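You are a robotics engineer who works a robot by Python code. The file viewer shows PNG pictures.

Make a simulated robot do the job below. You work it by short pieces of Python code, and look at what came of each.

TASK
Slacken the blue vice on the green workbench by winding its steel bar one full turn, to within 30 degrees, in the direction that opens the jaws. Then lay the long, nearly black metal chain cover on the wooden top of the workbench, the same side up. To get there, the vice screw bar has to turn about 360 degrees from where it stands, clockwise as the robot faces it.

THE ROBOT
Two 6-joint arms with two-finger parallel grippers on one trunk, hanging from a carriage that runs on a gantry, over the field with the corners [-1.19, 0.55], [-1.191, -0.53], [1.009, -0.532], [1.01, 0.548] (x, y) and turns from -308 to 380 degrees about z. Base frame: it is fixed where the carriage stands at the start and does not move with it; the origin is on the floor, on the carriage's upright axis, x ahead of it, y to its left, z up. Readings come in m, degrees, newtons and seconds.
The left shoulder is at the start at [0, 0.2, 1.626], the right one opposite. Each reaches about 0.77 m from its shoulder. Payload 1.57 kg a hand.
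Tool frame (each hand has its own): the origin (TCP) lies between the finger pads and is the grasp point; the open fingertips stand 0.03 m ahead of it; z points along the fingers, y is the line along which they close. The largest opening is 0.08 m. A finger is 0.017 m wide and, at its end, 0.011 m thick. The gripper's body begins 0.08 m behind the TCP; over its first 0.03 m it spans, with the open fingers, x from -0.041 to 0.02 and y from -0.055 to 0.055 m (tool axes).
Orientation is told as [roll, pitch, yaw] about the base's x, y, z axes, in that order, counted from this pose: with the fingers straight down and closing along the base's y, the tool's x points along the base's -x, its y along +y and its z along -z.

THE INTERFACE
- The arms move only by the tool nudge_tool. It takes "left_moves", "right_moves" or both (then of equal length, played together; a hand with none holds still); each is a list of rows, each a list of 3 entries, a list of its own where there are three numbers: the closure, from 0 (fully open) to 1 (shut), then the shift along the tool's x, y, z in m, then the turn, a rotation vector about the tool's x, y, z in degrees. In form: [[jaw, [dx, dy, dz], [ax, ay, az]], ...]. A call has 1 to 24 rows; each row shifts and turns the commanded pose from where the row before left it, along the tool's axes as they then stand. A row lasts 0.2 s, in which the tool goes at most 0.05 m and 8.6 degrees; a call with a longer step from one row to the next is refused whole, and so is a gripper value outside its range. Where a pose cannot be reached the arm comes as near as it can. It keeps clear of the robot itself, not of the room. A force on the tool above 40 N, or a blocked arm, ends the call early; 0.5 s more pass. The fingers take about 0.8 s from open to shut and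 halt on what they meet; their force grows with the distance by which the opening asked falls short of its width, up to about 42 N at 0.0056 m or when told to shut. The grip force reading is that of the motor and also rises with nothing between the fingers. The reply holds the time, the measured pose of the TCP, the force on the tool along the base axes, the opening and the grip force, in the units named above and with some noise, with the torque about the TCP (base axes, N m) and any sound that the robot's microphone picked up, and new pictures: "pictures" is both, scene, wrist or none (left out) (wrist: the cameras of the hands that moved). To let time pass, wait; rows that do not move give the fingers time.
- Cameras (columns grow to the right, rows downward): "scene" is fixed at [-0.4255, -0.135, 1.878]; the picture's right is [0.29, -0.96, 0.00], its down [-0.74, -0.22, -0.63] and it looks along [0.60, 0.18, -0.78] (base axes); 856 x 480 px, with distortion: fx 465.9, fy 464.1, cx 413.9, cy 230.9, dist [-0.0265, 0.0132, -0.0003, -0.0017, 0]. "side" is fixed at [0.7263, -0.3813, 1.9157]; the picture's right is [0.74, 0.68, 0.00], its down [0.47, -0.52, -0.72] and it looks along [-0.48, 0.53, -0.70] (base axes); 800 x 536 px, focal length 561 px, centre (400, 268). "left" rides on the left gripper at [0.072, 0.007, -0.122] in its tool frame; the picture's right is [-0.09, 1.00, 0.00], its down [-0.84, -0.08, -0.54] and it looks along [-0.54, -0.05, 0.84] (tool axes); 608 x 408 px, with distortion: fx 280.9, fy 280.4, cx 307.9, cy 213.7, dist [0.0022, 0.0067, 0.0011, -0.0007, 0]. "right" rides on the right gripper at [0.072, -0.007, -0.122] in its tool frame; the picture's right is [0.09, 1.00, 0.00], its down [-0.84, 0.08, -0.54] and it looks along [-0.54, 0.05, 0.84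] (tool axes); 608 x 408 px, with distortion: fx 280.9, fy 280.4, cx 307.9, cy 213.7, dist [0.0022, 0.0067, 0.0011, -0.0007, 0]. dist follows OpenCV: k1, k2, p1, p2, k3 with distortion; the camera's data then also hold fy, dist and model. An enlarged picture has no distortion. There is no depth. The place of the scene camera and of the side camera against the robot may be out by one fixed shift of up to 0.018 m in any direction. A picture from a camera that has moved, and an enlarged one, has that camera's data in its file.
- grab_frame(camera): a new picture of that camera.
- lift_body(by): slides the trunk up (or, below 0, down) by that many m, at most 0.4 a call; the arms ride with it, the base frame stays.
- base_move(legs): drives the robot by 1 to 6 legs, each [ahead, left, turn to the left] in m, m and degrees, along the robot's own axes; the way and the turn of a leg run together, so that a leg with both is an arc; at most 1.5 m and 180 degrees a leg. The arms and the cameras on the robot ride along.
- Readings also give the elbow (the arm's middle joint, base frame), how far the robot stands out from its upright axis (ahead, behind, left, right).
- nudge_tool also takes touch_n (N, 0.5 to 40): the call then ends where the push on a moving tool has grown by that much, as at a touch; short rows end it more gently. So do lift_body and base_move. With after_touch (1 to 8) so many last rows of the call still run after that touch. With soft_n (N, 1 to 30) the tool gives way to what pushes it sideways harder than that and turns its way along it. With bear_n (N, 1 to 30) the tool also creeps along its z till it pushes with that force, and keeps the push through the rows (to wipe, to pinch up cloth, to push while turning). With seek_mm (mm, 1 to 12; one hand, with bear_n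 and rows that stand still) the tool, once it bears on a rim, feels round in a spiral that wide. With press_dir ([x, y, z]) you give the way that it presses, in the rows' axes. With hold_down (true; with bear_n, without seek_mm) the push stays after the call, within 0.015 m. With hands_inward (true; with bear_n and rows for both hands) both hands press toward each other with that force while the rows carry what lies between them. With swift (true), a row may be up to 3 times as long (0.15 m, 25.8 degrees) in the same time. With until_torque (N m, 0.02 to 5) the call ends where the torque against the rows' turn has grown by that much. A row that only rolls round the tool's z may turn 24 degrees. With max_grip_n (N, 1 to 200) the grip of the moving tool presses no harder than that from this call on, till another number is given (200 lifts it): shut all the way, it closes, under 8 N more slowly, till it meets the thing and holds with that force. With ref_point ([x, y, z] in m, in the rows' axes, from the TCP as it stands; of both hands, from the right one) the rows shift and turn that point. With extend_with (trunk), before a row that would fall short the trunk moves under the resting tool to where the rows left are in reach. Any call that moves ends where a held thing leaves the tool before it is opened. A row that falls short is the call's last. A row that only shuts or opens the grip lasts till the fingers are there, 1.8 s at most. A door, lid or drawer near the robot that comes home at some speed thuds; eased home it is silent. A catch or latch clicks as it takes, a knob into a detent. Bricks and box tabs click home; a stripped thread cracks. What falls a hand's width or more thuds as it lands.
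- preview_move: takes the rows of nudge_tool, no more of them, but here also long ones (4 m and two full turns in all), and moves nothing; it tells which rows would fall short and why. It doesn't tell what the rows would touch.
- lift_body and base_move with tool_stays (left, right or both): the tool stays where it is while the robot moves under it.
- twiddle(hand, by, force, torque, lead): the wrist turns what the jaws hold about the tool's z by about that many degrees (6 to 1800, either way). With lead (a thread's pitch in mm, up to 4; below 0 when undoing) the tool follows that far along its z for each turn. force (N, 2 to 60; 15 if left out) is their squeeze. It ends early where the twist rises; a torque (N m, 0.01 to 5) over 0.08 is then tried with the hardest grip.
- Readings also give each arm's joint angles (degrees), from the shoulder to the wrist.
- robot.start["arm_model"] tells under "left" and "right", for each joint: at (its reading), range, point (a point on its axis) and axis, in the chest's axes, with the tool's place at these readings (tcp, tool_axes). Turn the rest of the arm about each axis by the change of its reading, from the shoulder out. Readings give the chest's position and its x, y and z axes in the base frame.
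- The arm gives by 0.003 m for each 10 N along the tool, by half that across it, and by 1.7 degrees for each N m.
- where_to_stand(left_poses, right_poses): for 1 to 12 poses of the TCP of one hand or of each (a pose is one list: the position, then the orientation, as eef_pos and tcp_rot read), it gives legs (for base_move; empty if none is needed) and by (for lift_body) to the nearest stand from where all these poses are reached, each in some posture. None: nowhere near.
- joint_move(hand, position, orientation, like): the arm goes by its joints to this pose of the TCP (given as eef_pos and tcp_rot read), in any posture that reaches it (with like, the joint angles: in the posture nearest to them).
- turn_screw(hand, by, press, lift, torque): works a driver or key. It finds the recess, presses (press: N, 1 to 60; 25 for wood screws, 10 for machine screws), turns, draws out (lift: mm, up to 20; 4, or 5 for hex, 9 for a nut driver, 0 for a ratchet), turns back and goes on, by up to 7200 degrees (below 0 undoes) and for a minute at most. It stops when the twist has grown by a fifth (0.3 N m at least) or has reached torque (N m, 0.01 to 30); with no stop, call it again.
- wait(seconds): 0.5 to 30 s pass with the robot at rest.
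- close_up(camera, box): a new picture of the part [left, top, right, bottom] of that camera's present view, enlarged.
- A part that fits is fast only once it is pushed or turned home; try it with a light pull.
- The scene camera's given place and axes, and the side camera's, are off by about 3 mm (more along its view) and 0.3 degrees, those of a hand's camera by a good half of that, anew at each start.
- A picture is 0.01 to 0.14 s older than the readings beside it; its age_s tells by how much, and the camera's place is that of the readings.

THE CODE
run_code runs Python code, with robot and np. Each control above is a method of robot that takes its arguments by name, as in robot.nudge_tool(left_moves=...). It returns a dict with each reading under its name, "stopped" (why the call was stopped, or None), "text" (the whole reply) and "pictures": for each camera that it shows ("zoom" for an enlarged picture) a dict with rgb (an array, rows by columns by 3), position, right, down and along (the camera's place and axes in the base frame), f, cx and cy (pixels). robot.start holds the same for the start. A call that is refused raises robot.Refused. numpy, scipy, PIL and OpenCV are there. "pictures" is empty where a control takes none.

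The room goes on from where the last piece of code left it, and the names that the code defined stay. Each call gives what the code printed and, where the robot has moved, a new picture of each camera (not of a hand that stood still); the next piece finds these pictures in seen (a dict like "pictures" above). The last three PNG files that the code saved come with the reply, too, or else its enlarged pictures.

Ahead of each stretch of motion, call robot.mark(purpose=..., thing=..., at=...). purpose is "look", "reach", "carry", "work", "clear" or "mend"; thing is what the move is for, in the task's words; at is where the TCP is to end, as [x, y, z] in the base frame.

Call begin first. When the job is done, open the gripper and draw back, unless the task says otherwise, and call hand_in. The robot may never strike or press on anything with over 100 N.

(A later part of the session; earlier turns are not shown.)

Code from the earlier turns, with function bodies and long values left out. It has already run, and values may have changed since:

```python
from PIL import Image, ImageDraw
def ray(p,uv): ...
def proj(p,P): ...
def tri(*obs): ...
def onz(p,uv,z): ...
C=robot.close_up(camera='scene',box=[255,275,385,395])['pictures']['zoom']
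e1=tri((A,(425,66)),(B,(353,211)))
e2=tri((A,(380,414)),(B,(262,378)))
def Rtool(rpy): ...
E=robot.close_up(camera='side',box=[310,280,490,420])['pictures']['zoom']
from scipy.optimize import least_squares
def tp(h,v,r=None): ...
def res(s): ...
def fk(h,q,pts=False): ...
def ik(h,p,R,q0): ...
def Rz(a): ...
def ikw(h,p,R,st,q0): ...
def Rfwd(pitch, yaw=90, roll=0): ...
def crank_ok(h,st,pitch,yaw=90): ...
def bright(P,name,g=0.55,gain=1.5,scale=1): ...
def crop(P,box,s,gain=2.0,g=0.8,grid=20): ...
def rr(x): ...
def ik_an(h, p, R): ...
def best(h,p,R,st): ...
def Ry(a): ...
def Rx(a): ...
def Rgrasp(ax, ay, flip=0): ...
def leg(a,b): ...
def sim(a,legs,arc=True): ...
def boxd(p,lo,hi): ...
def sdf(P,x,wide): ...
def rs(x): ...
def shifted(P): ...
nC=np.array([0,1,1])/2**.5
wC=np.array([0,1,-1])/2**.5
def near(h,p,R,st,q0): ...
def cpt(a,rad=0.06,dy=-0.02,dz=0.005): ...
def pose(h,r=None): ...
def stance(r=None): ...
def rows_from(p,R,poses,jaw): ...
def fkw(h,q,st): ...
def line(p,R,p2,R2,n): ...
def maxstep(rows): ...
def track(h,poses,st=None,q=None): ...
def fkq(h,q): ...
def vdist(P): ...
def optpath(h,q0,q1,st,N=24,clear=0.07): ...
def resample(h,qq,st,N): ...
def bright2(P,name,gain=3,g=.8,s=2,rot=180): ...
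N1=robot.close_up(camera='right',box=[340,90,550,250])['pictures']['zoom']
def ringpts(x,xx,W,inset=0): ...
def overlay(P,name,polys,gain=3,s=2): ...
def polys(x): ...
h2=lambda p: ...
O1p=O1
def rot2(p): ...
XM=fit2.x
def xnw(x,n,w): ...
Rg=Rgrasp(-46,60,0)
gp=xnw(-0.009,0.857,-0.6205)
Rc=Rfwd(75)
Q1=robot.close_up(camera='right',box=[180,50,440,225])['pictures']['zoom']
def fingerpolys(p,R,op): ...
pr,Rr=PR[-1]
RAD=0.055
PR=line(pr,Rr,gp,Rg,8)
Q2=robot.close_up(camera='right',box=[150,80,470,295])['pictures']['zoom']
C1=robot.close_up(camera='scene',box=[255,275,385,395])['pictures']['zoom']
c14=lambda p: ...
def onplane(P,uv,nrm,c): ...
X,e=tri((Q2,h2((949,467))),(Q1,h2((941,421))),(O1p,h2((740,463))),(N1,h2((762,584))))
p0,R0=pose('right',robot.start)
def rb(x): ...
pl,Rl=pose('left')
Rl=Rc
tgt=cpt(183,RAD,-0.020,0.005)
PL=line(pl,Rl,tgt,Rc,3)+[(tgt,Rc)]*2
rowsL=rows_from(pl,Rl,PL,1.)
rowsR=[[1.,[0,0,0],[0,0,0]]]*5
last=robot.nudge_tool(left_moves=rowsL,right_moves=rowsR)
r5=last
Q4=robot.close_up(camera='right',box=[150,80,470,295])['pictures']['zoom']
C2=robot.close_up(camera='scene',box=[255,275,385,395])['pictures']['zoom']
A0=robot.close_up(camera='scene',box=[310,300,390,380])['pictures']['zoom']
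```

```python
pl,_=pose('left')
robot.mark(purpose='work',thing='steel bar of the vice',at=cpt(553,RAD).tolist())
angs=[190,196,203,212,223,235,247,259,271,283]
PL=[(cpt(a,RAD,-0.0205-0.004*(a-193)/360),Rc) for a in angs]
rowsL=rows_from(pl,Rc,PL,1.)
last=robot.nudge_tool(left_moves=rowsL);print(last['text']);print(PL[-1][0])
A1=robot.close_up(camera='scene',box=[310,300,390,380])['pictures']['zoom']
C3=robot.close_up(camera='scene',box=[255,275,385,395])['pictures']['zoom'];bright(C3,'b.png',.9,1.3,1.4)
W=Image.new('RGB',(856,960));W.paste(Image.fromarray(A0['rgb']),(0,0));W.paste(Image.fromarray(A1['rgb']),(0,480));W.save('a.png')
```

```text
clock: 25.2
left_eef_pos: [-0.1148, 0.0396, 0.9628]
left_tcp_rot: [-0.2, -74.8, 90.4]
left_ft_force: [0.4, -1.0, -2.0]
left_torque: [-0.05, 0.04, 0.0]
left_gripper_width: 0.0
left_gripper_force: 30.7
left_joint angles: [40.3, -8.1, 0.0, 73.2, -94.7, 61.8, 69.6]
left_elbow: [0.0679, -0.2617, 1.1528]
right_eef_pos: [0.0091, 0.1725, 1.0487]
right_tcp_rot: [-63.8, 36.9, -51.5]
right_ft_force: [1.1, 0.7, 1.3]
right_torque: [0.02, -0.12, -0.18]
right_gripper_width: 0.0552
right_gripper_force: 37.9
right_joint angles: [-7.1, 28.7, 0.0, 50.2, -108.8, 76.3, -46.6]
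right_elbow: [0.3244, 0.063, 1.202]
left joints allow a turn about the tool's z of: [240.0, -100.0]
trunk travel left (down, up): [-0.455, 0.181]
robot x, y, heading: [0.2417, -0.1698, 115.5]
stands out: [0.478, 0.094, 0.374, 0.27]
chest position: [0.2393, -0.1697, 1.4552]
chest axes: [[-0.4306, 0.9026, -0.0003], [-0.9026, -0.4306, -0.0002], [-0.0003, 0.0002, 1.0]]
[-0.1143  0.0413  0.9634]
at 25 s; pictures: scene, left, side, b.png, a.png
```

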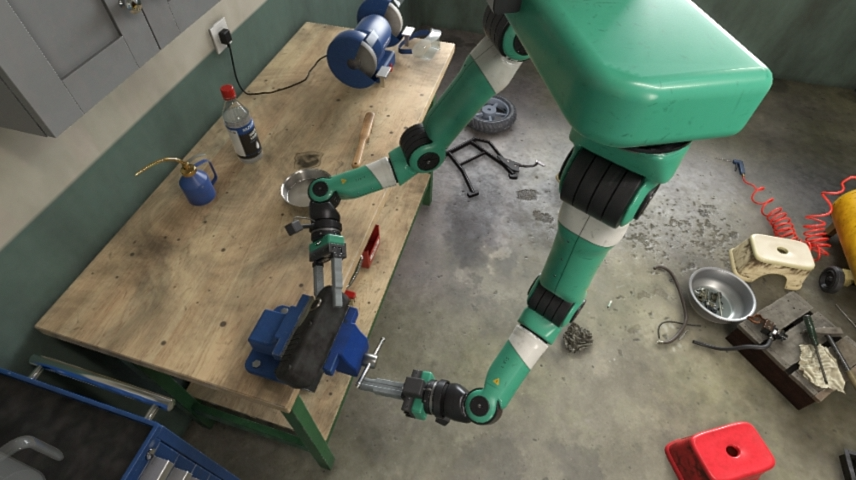

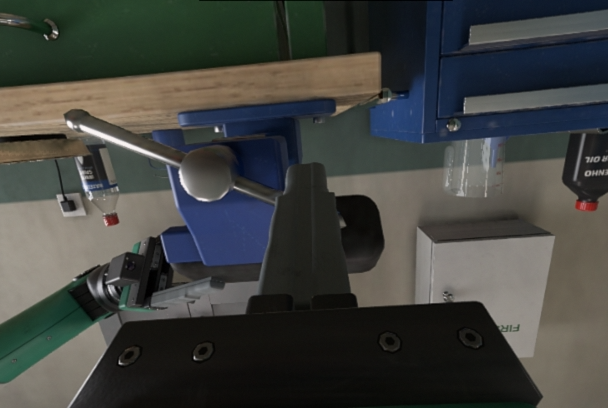

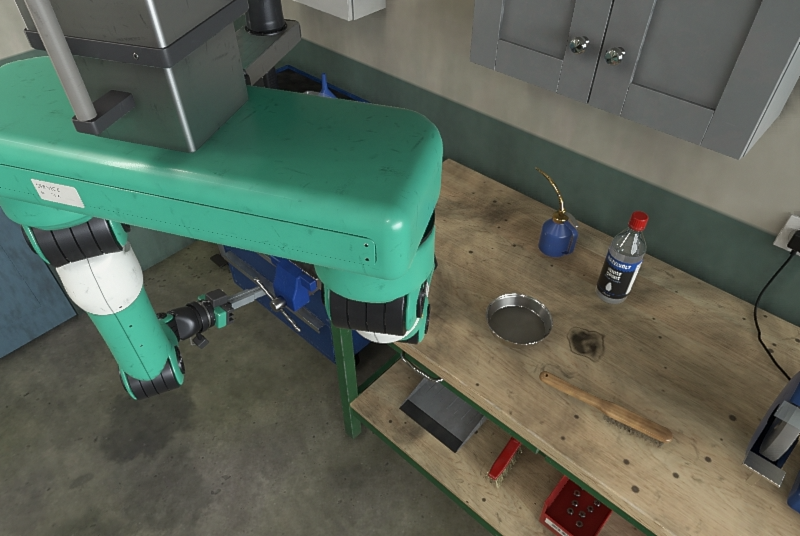

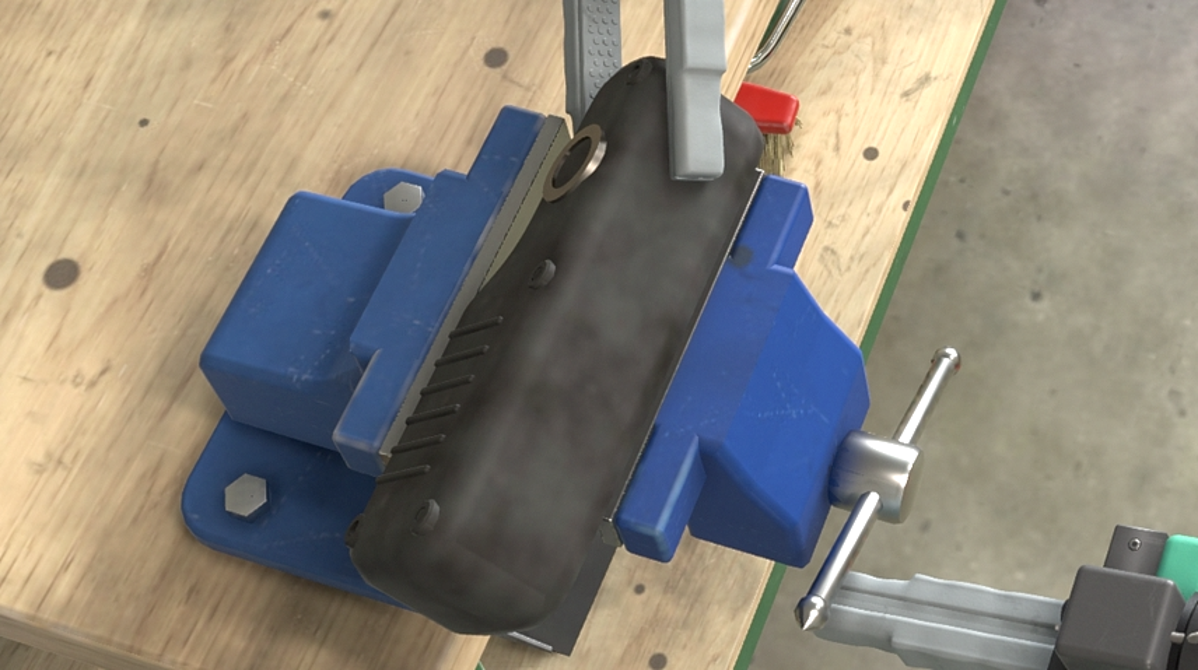

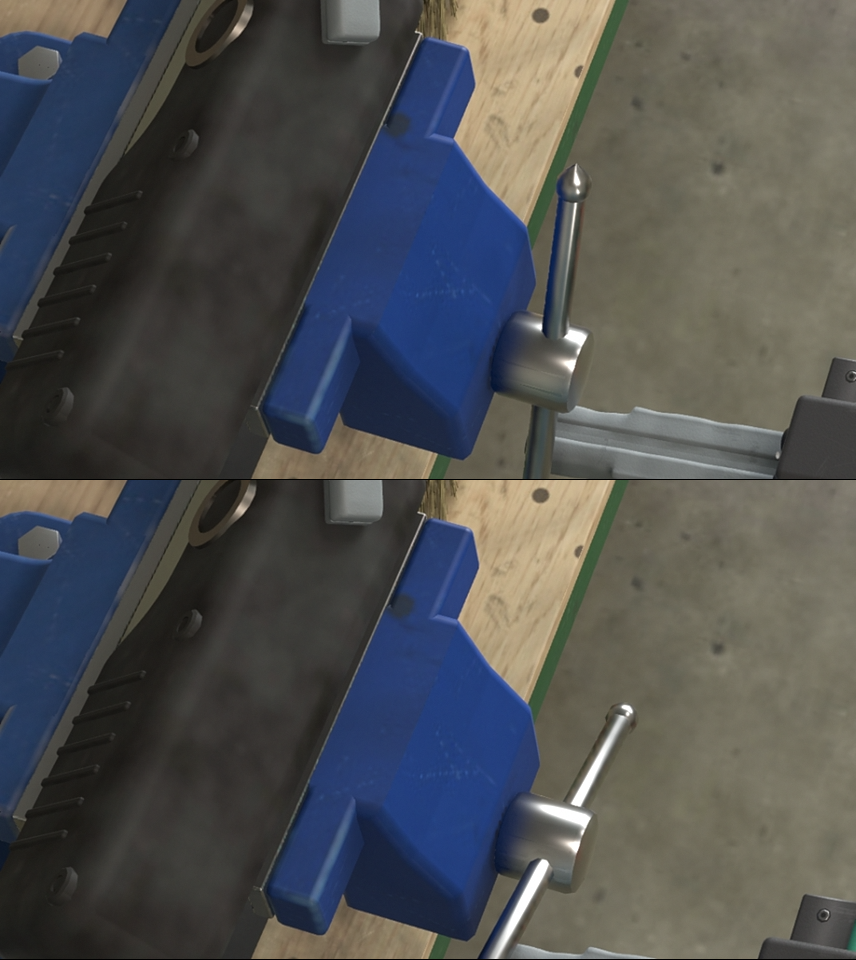

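```python
pl=PL[-1][0]
angs=list(np.linspace(283,542,18)[1:])+[550]
PL=[(cpt(a,RAD,-0.0200-0.005*(a-193)/360),Rc) for a in angs]
rowsL=rows_from(pl,Rc,PL,1.)
last=robot.nudge_tool(left_moves=rowsL);print(last['text']);print(PL[-1][0])
A2=robot.close_up(camera='scene',box=[310,320,440,400])['pictures']['zoom']
B2=robot.close_up(camera='side',box=[240,265,340,335])['pictures']['zoom']
C4=robot.close_up(camera='scene',box=[255,275,385,395])['pictures']['zoom'];bright(C4,'b.png',.9,1.3,1.4)
Q5=robot.close_up(camera='right',box=[150,80,470,295])['pictures']['zoom'];overlay(Q5,'c.png',[],3)
W=Image.new('RGB',(856,1016));W.paste(Image.fromarray(A2['rgb']),(0,0));W.paste(Image.fromarray(B2['rgb']),(0,480));W.save('a.png')
```

```text
clock: 29.4
left_eef_pos: [-0.0669, 0.0382, 0.8941]
left_tcp_rot: [-0.6, -75.0, 90.6]
left_ft_force: [2.0, 0.2, 0.2]
left_torque: [0.02, 0.0, -0.05]
left_gripper_width: 0.0
left_gripper_force: 30.4
left_joint angles: [33.6, -3.2, 0.0, 44.9, -76.5, 58.4, 42.2]
left_elbow: [0.0442, -0.2458, 1.1504]
right_eef_pos: [0.0089, 0.1723, 1.0485]
right_tcp_rot: [-63.5, 36.6, -51.0]
right_ft_force: [-1.0, 0.4, -0.6]
right_torque: [0.02, -0.31, 0.01]
right_gripper_width: 0.0552
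right_gripper_force: 38.3
right_joint angles: [-7.2, 28.9, 0.0, 50.1, -109.2, 76.5, -46.5]
right_elbow: [0.3248, 0.0649, 1.2064]
left joints allow a turn about the tool's z of: [210.0, -130.0]
trunk travel left (down, up): [-0.455, 0.181]
robot x, y, heading: [0.2417, -0.1698, 115.5]
stands out: [0.478, 0.094, 0.339, 0.27]
chest position: [0.2394, -0.1698, 1.4552]
chest axes: [[-0.4306, 0.9026, -0.0004], [-0.9026, -0.4306, -0.0003], [-0.0005, 0.0002, 1.0]]
[-0.0703  0.0378  0.8968]
at 29 s; pictures: scene, left, side, b.png, c.png, a.png
```

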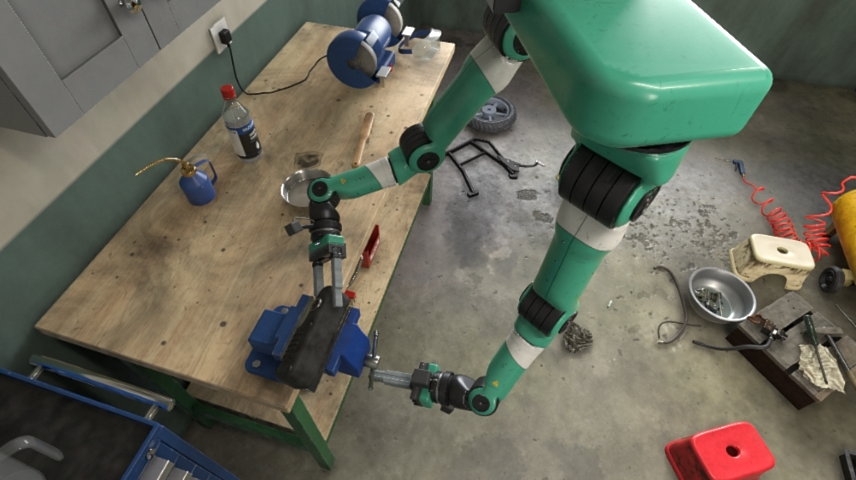

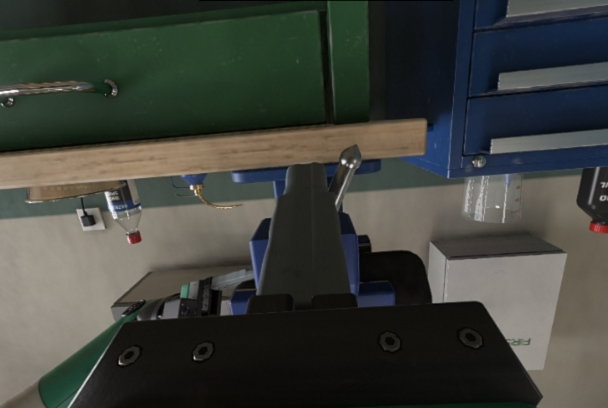

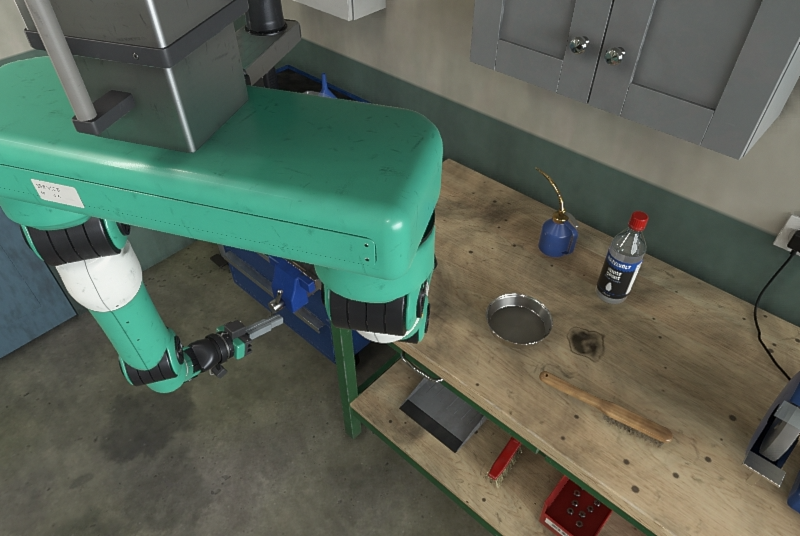

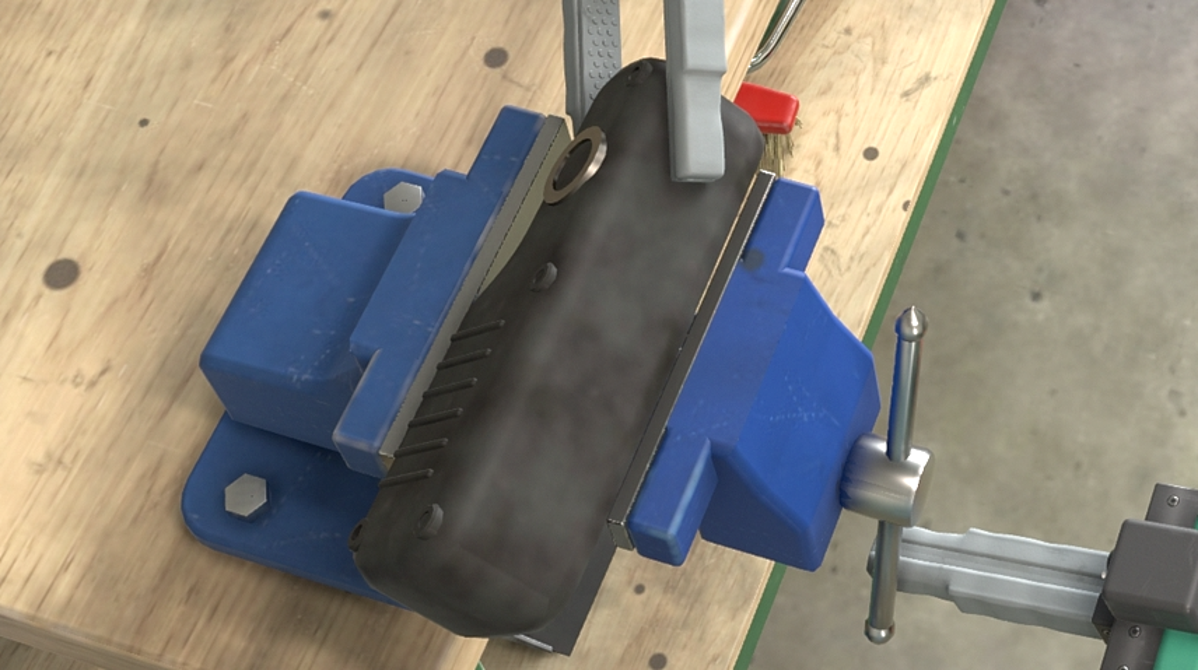

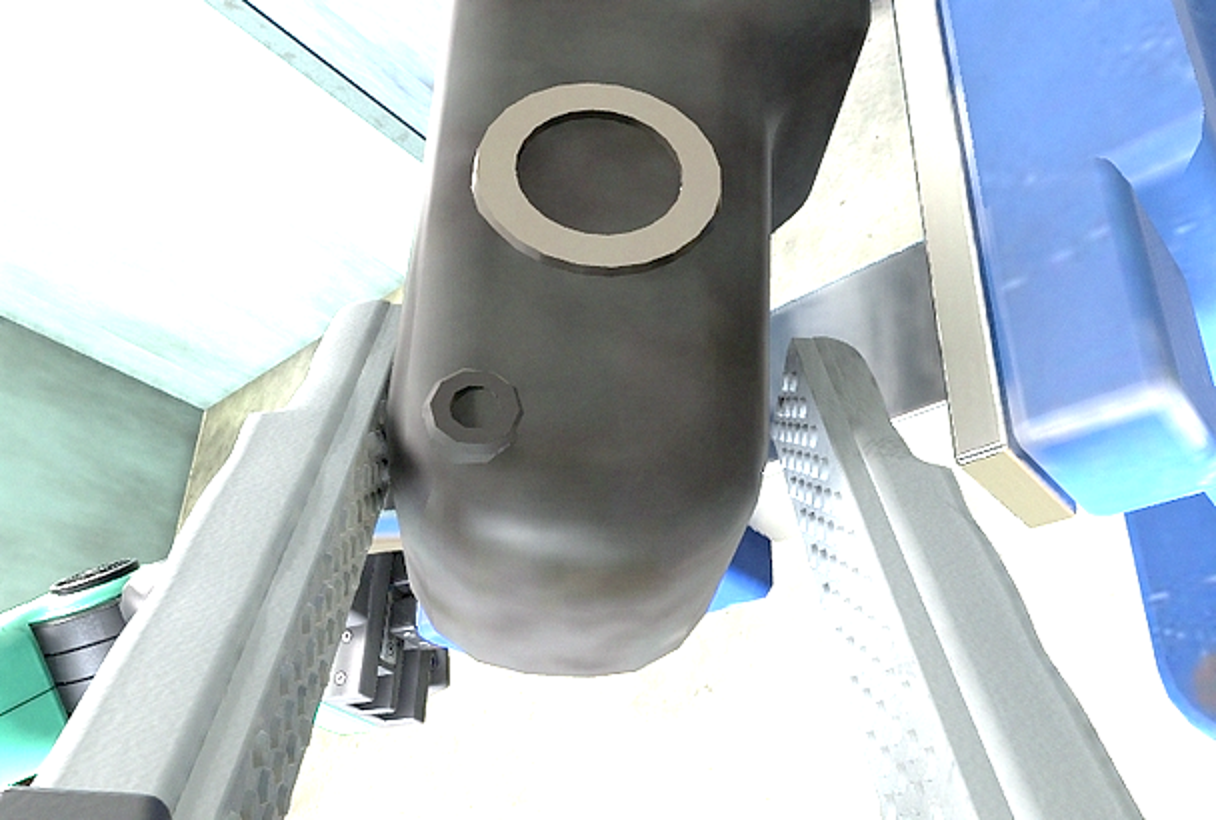

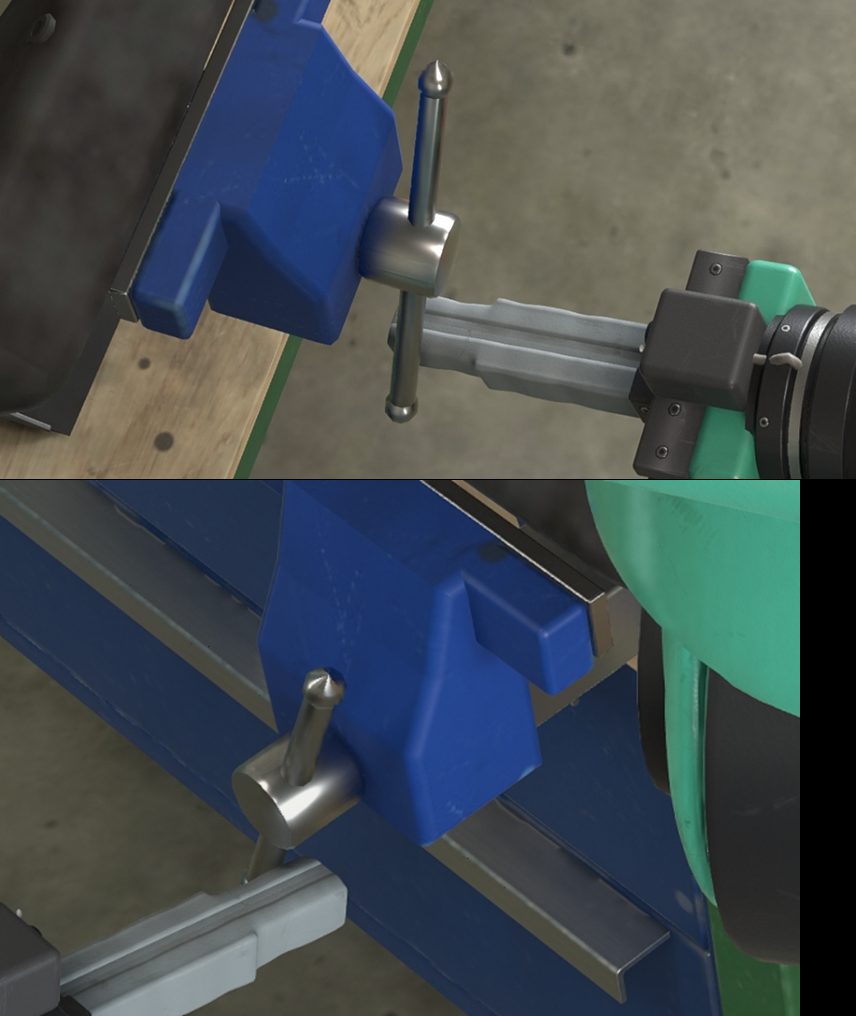

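```python
r6=last
t2=tri((A2,(435,81)),(B2,(323,688-480)))[0];hf=tri((A2,(447,257)),(B2,(259,805-480)))[0]
c0=(e1[0]+e2[0])/2
print(t2,hf,'angle before',np.degrees(np.arctan2(*(e1[0]-c0)[[0,2]])),'now',np.degrees(np.arctan2(*(t2-c0)[[0,2]])))
U1=robot.close_up(camera='right',box=[248,190,358,264])['pictures']['zoom']
U2=robot.close_up(camera='right',box=[300,60,420,140])['pictures']['zoom']
U3=robot.close_up(camera='scene',box=[262,345,342,395])['pictures']['zoom']
overlay(U1,'a.png',[],3);overlay(U2,'b.png',[],4);crop(U3,(250,130,650,400),3,3).save('c.png')
```

```text
[-0.0362  0.0613  1.0193] [-0.0686  0.0501  0.9534] angle before 29.77704234837952 now 25.34776505831601
at 29 s; pictures: a.png, b.png, c.png
```

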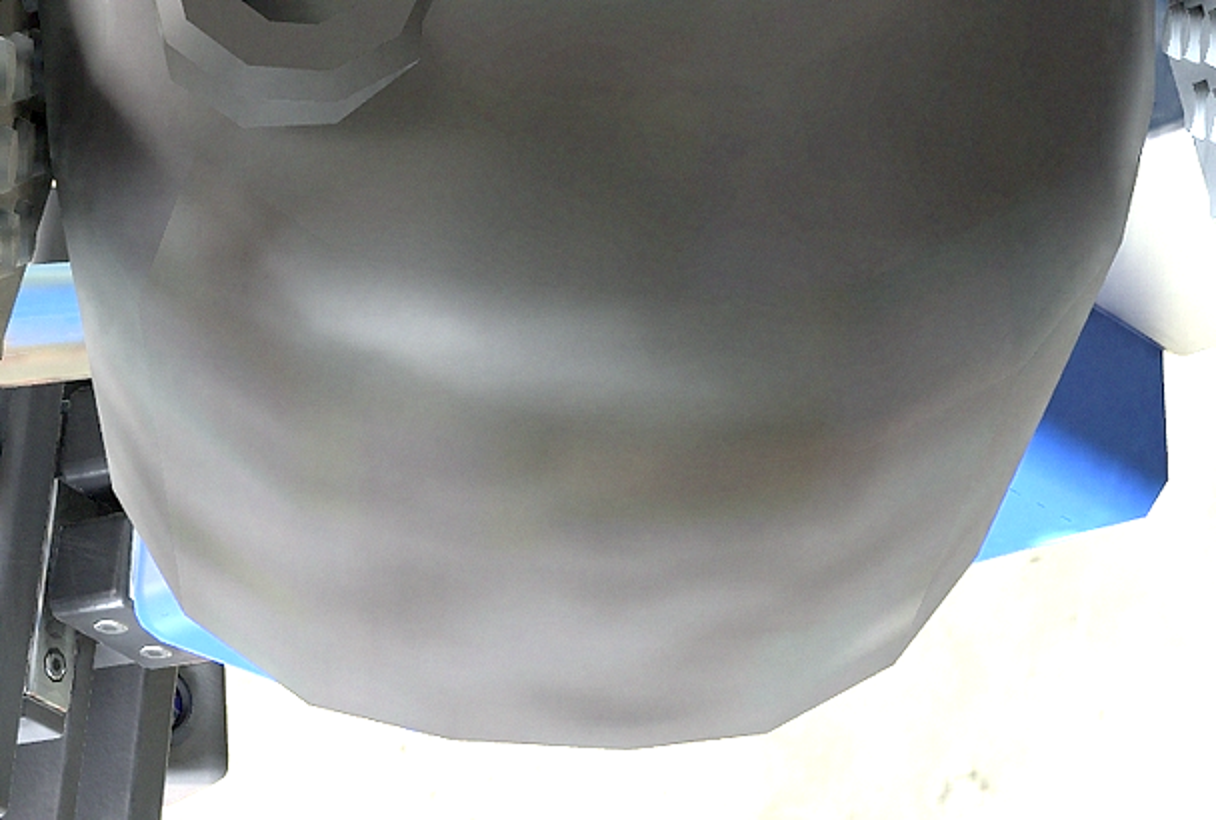

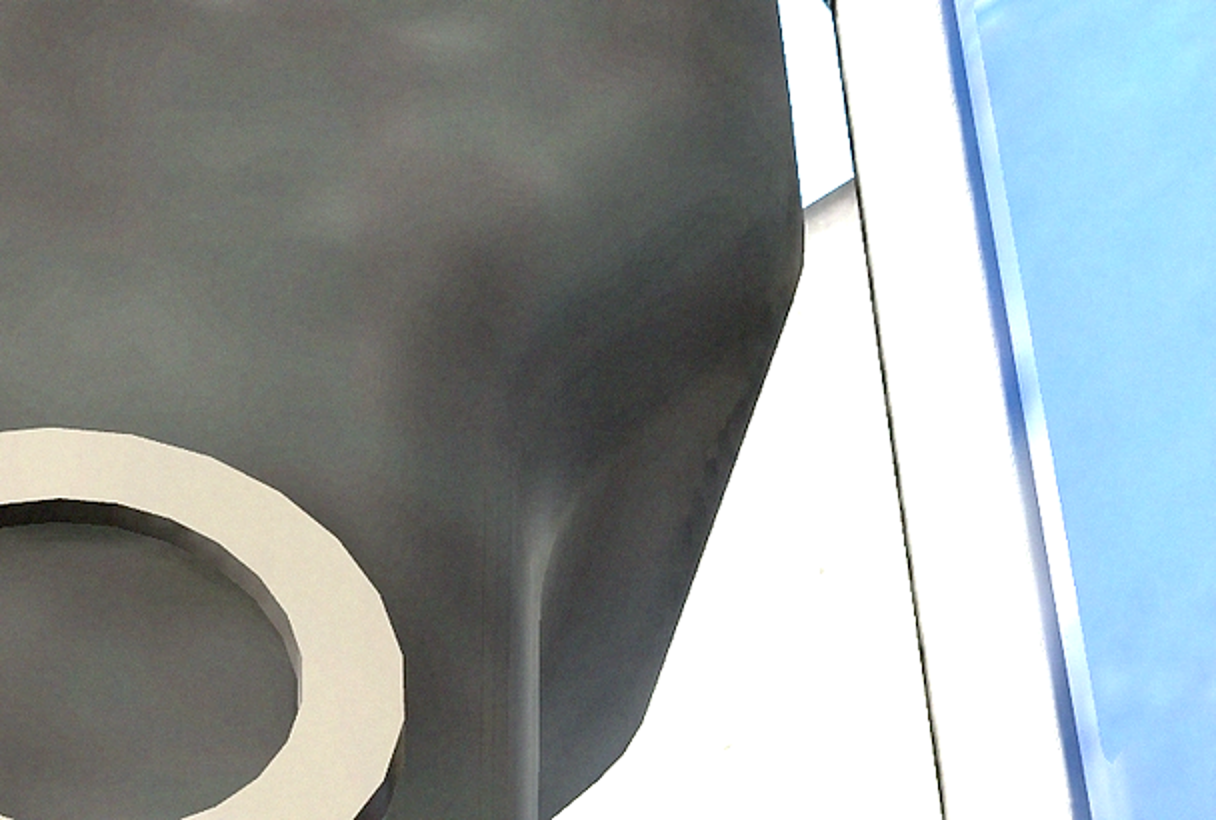

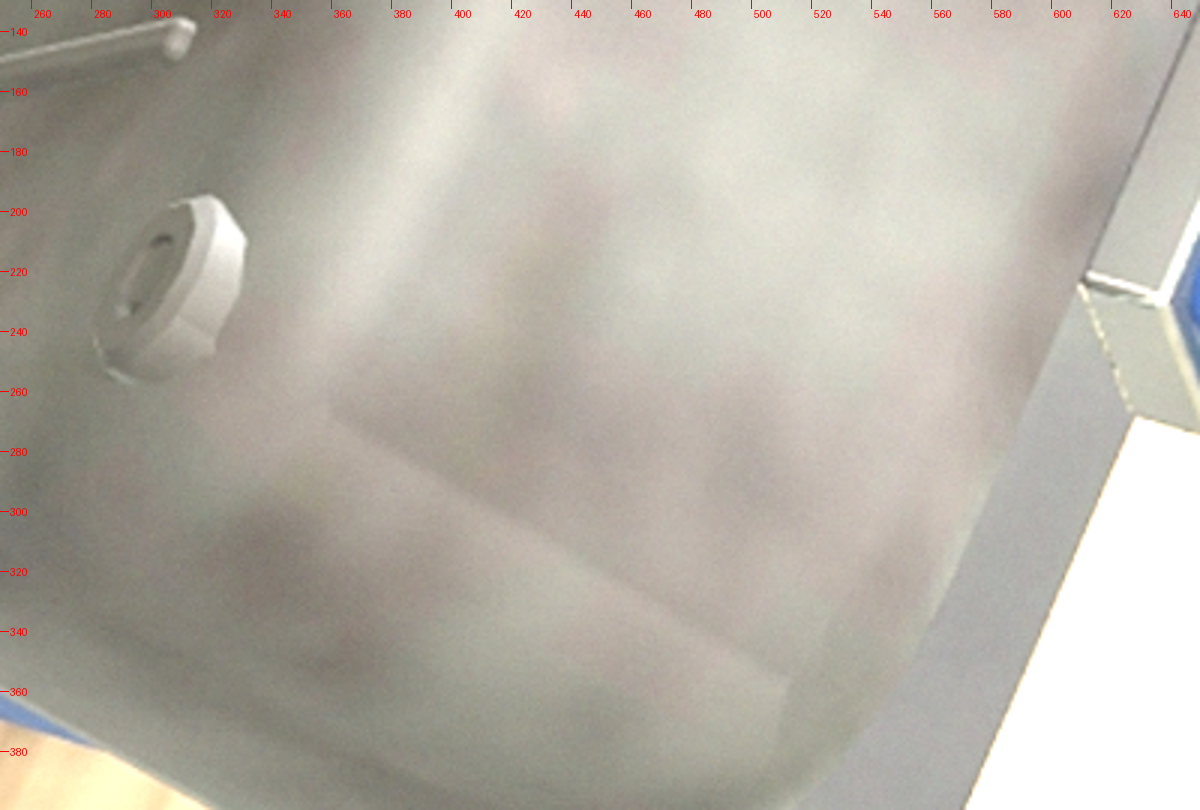

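```python
from scipy.interpolate import PchipInterpolator
pr,Rr=pose('right');pl,Rl=pose('left')
ZB=0.9015;YAW=-50
# cover outline points in the tool frame (as gripped)
p5,R5=pose('right',r5)
cov=np.vstack([ringpts(XM,xx,W_) for xx,W_ in [(-0.166,XM[4]),(-0.12,XM[4]),(-0.065,XM[4]),(0.037,XM[5])]])+[-0.013,0,0]
covT=(cov-p5)@R5
drop=p5[2]-cov[:,2].min();print('TCP above underside',drop)
way=np.array([[*pr,0],[pr[0]+.002,pr[1],pr[2]+.025,0],[pr[0]+.025,pr[1]+.008,pr[2]+.058,-2],[0.12,0.235,pr[2]+.062,-22],[0.205,0.29,pr[2]+.02,-46],[0.22,0.30,ZB+drop+0.05,YAW],[0.22,0.30,ZB+drop+0.018,YAW]])
sp=PchipInterpolator([0,2.5,5,9,13,16,18],way)
PR=[(w_[:3],Rz(w_[3])@Rr) for w_ in sp(np.arange(1,19))]
for p,R in PR:
    P=p+covT@R.T
    print(p,round(min(boxd(P,(-.133,.211,0),(.011,.25,1.026)).min(),boxd(P,(-.1,.211,0),(-.02,.34,1.0)).min()),3))
print(track('right',PR))
spl=PchipInterpolator([0,4,8,18],[pl,pl+[.006,-.04,.012],pl+[.006,-.085,.03],pl+[.006,-.085,.03]])
PL=[(p,Rl) for p in spl(np.arange(1,19))];print(track('left',PL)[:9])
rowsR=rows_from(pr,Rr,PR,1.);rowsL=rows_from(pl,Rl,PL,[1.]*5+[0.]*13);print(maxstep(rowsR))
print(robot.preview_move(left_moves=rowsL,right_moves=rowsR)['text'])
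```

```text
TCP above underside 0.051900657308801335
[0.0093 0.1723 1.0576] 0.012
[0.0102 0.1723 1.0679] 0.019
[0.0128 0.1727 1.0804] 0.029
[0.0217 0.1757 1.0969] 0.036
[0.0339 0.1803 1.1065] 0.038
[0.0504 0.1891 1.1082] 0.031
[0.0725 0.2033 1.1095] 0.03
[0.0969 0.2197 1.1102] 0.032
[0.12   0.235  1.1105] 0.041
[0.1438 0.2503 1.1066] 0.053
[0.1693 0.2667 1.0967] 0.059
[0.1913 0.281  1.0832] 0.083
[0.205  0.29   1.0685] 0.097
[0.2124 0.2949 1.0493] 0.103
[0.2179 0.2986 1.0252] 0.109
[0.22   0.3    1.0034] 0.113
[0.22   0.3    0.9863] 0.113
[0.22   0.3    0.9714] 0.113
[[  -7.   28.   54. -110.   78.  -43.   37.]
 [  -7.   27.   58. -111.   79.  -40.   36.]
 [  -7.   26.   63. -111.   80.  -37.   35.]
 [  -6.   25.   70. -112.   83.  -32.   32.]
 [  -4.   23.   74. -112.   85.  -30.   30.]
 [  -1.   21.   78. -112.   85.  -28.   30.]
 [   2.   18.   83. -113.   84.  -25.   31.]
 [   6.   15.   88. -113.   83.  -23.   32.]
 [  10.   12.   92. -114.   81.  -21.   34.]
 [  13.   10.   95. -115.   79.  -20.   36.]
 [  17.    7.   96. -116.   75.  -19.   40.]
 [  20.    5.   95. -117.   70.  -20.   45.]
 [  21.    4.   93. -116.   67.  -22.   48.]
 [  22.    4.   88. -115.   64.  -26.   49.]
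 [  23.    4.   82. -112.   61.  -32.   52.]
 [  23.    5.   75. -109.   58.  -38.   55.]
 [  23.    7.   69. -106.   57.  -44.   58.]
 [  23.    8.   63. -103.   56.  -49.   59.]]
[[  36.   -5.   48.  -79.   60.   44.   46.]
 [  39.   -7.   51.  -82.   62.   45.   49.]
 [  43.   -9.   54.  -86.   64.   47.   51.]
 [  48.  -10.   56.  -90.   68.   48.   47.]
 [  53.  -12.   60.  -94.   72.   50.   43.]
 [  60.  -13.   63.  -99.   77.   51.   38.]
 [  66.  -14.   65. -103.   82.   52.   33.]
 [  68.  -15.   66. -104.   84.   52.   31.]
 [  68.  -15.   66. -104.   84.   52.   31.]]
(np.float64(0.0319), np.float64(7.25))
every row is in reach
at 29 s; pictures: scene, side
```

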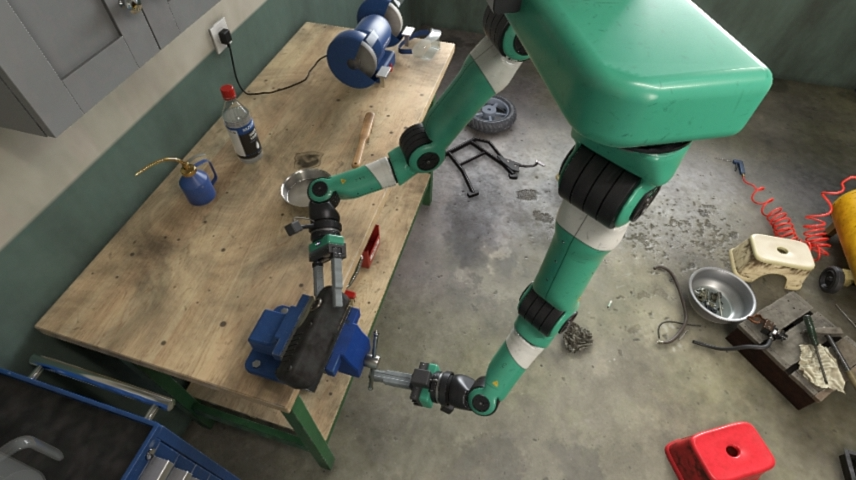

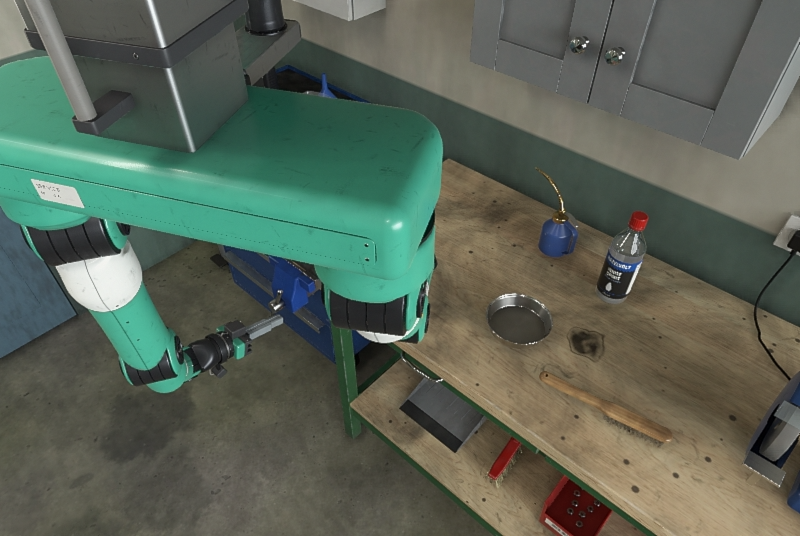

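```python
spl=PchipInterpolator([0,3,7,18],[pl,pl+[.011,-.035,.009],pl+[.012,-.085,.03],pl+[.012,-.085,.03]])
PL=[(p,Rl) for p in spl(np.arange(1,19))]
rowsL=rows_from(pl,Rl,PL,[1.]*4+[0.]*14)
robot.mark(purpose='carry',thing='chain cover',at=[0.22,0.30,ZB+drop])
last=robot.nudge_tool(left_moves=rowsL[:3],right_moves=rowsR[:3]);print(last['text'])
r7=last
Q6=robot.close_up(camera='right',box=[150,80,470,295])['pictures']['zoom'];overlay(Q6,'c.png',[],3)
C5=robot.close_up(camera='scene',box=[255,275,385,395])['pictures']['zoom'];bright(C5,'b.png',.9,1.5,1.4)
```

```text
clock: 30.8
left_eef_pos: [-0.0572, 0.003, 0.9049]
left_tcp_rot: [-0.5, -74.8, 90.8]
left_ft_force: [-0.3, 0.1, 0.2]
left_torque: [0.0, -0.04, -0.04]
left_gripper_width: 0.0
left_gripper_force: 30.1
left_joint angles: [45.4, -10.4, 0.0, 56.0, -87.7, 65.8, 47.8]
left_elbow: [0.0812, -0.2639, 1.1529]
right_eef_pos: [0.014, 0.1725, 1.0821]
right_tcp_rot: [-63.9, 36.7, -51.3]
right_ft_force: [-0.9, 0.2, -3.6]
right_torque: [-0.02, -0.32, 0.0]
right_gripper_width: 0.0552
right_gripper_force: 37.9
right_joint angles: [-6.6, 26.0, 0.0, 62.9, -110.8, 80.5, -37.2]
right_elbow: [0.3339, 0.0552, 1.199]
left joints allow a turn about the tool's z of: [220.0, -120.0]
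right joints allow a turn about the tool's z of: [210.0, -130.0]
trunk travel left (down, up): [-0.455, 0.181]
robot x, y, heading: [0.2417, -0.1698, 115.5]
stands out: [0.476, 0.094, 0.345, 0.27]
chest position: [0.2392, -0.1697, 1.4552]
chest axes: [[-0.4305, 0.9026, -0.0002], [-0.9026, -0.4305, -0.0001], [-0.0001, 0.0001, 1.0]]
at 31 s; pictures: scene, right, left, side, c.png, b.png
```

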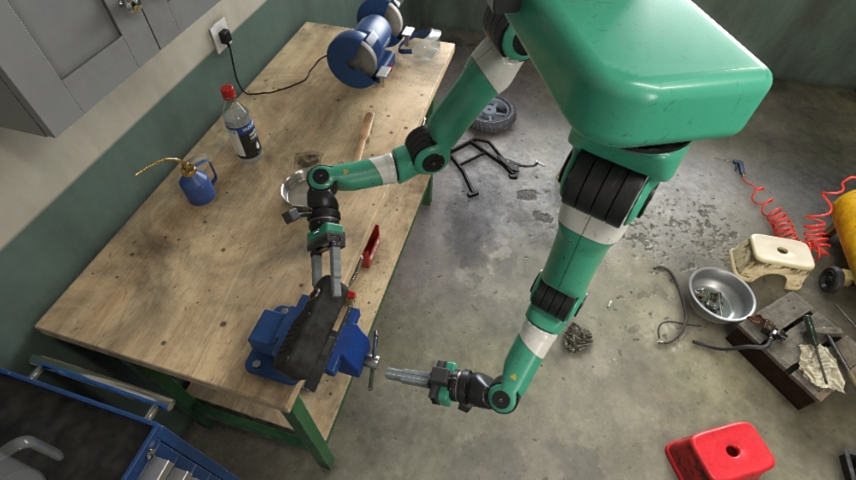

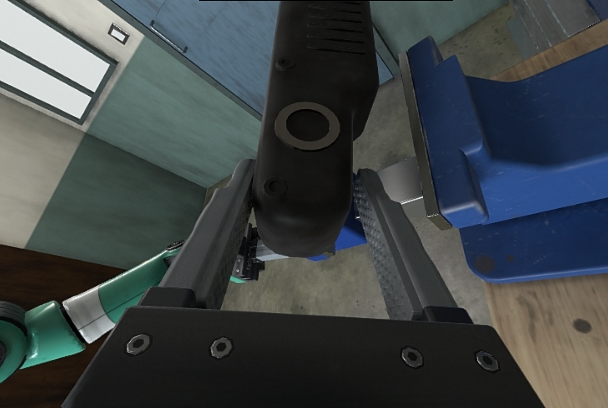

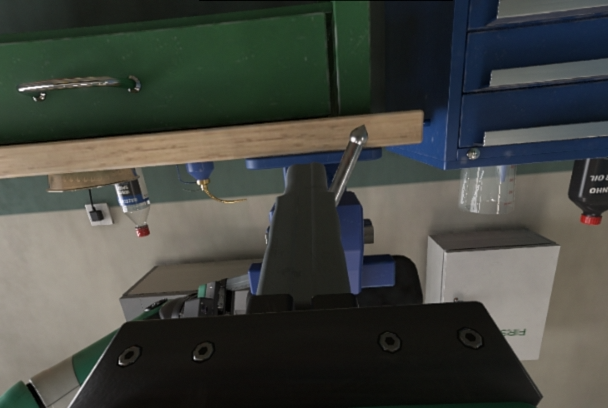

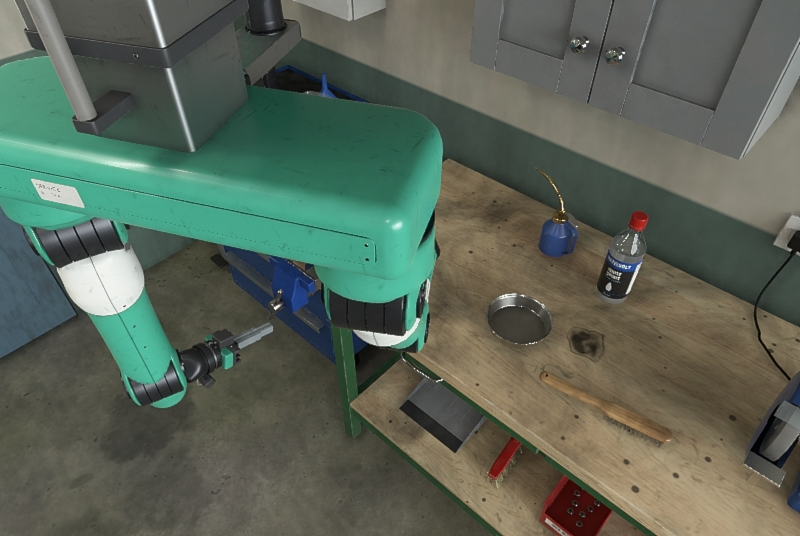

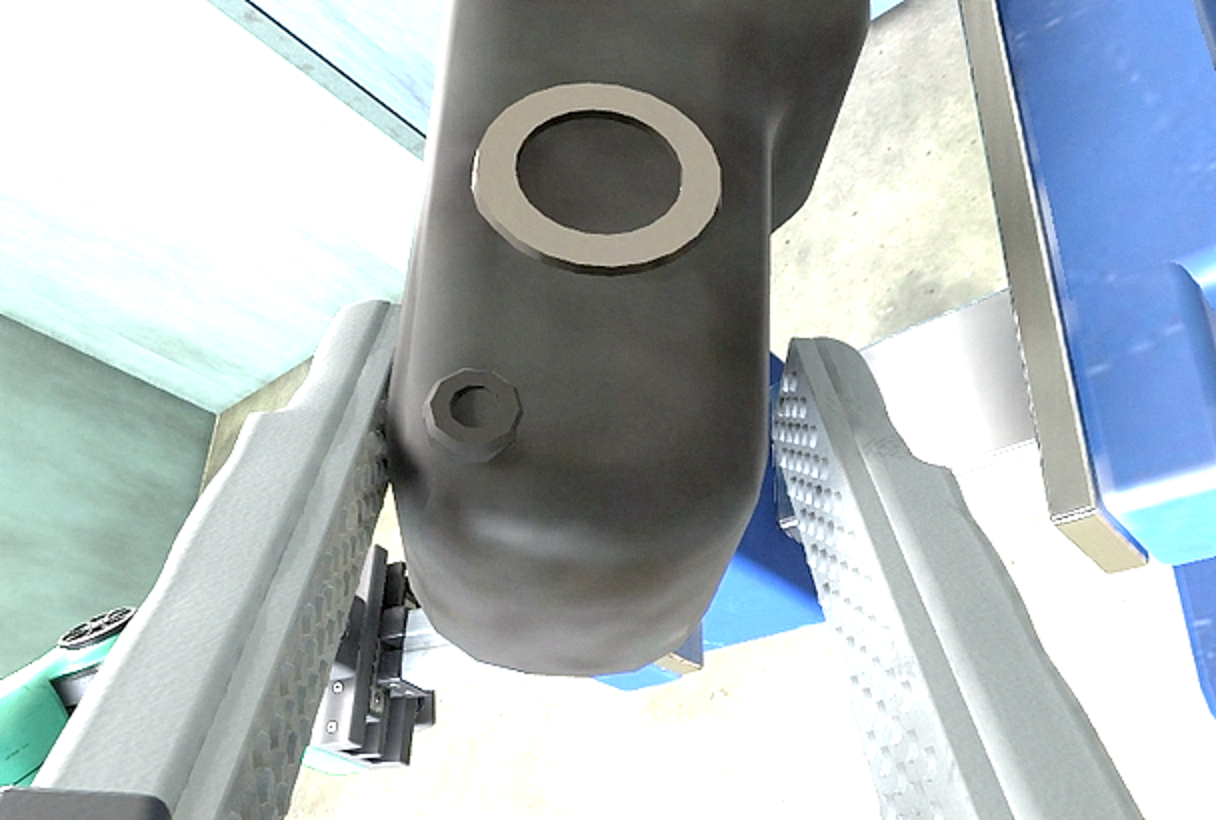

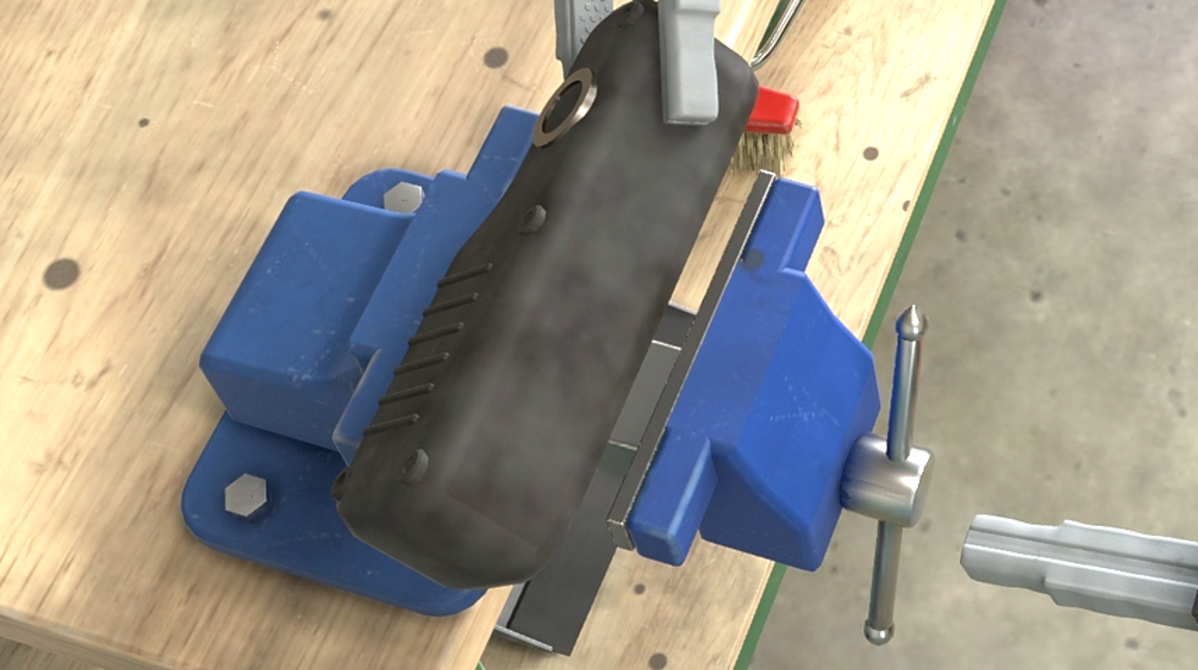

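```python
last=robot.nudge_tool(left_moves=rowsL[3:],right_moves=rowsR[3:]);print(last['text'])
r8=last
Q7=robot.close_up(camera='right',box=[150,80,470,295])['pictures']['zoom'];overlay(Q7,'c.png',[],3)
C6=robot.close_up(camera='scene',box=[220,200,360,290])['pictures']['zoom'];bright(C6,'b.png',.9,1.5,1.4)
```

```text
clock: 34.4
left_eef_pos: [-0.0577, -0.0462, 0.9257]
left_tcp_rot: [0.0, -74.7, 90.3]
left_ft_force: [-0.5, 0.1, -0.6]
left_torque: [-0.01, -0.01, 0.01]
left_gripper_width: 0.0799
left_gripper_force: 0.1
left_joint angles: [68.4, -15.7, 0.0, 67.9, -104.2, 83.5, 52.5]
left_elbow: [0.1111, -0.2506, 1.1572]
right_eef_pos: [0.2194, 0.2983, 0.9683]
right_tcp_rot: [-64.2, 36.1, -101.4]
right_ft_force: [-0.3, 0.5, -4.0]
right_torque: [-0.22, -0.22, 0.02]
right_gripper_width: 0.0552
right_gripper_force: 37.7
right_joint angles: [22.9, 8.5, 0.0, 60.8, -101.5, 56.1, -50.6]
right_elbow: [0.4153, -0.0067, 1.1615]
left joints allow a turn about the tool's z of: [220.0, -120.0]
right joints allow a turn about the tool's z of: [220.0, -120.0]
trunk travel left (down, up): [-0.455, 0.181]
robot x, y, heading: [0.2417, -0.1698, 115.5]
stands out: [0.464, 0.094, 0.364, 0.36]
chest position: [0.2391, -0.1698, 1.4552]
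chest axes: [[-0.4305, 0.9026, -0.0002], [-0.9026, -0.4305, 0.0001], [0.0, 0.0002, 1.0]]
at 34 s; pictures: scene, right, left, side, c.png, b.png
```

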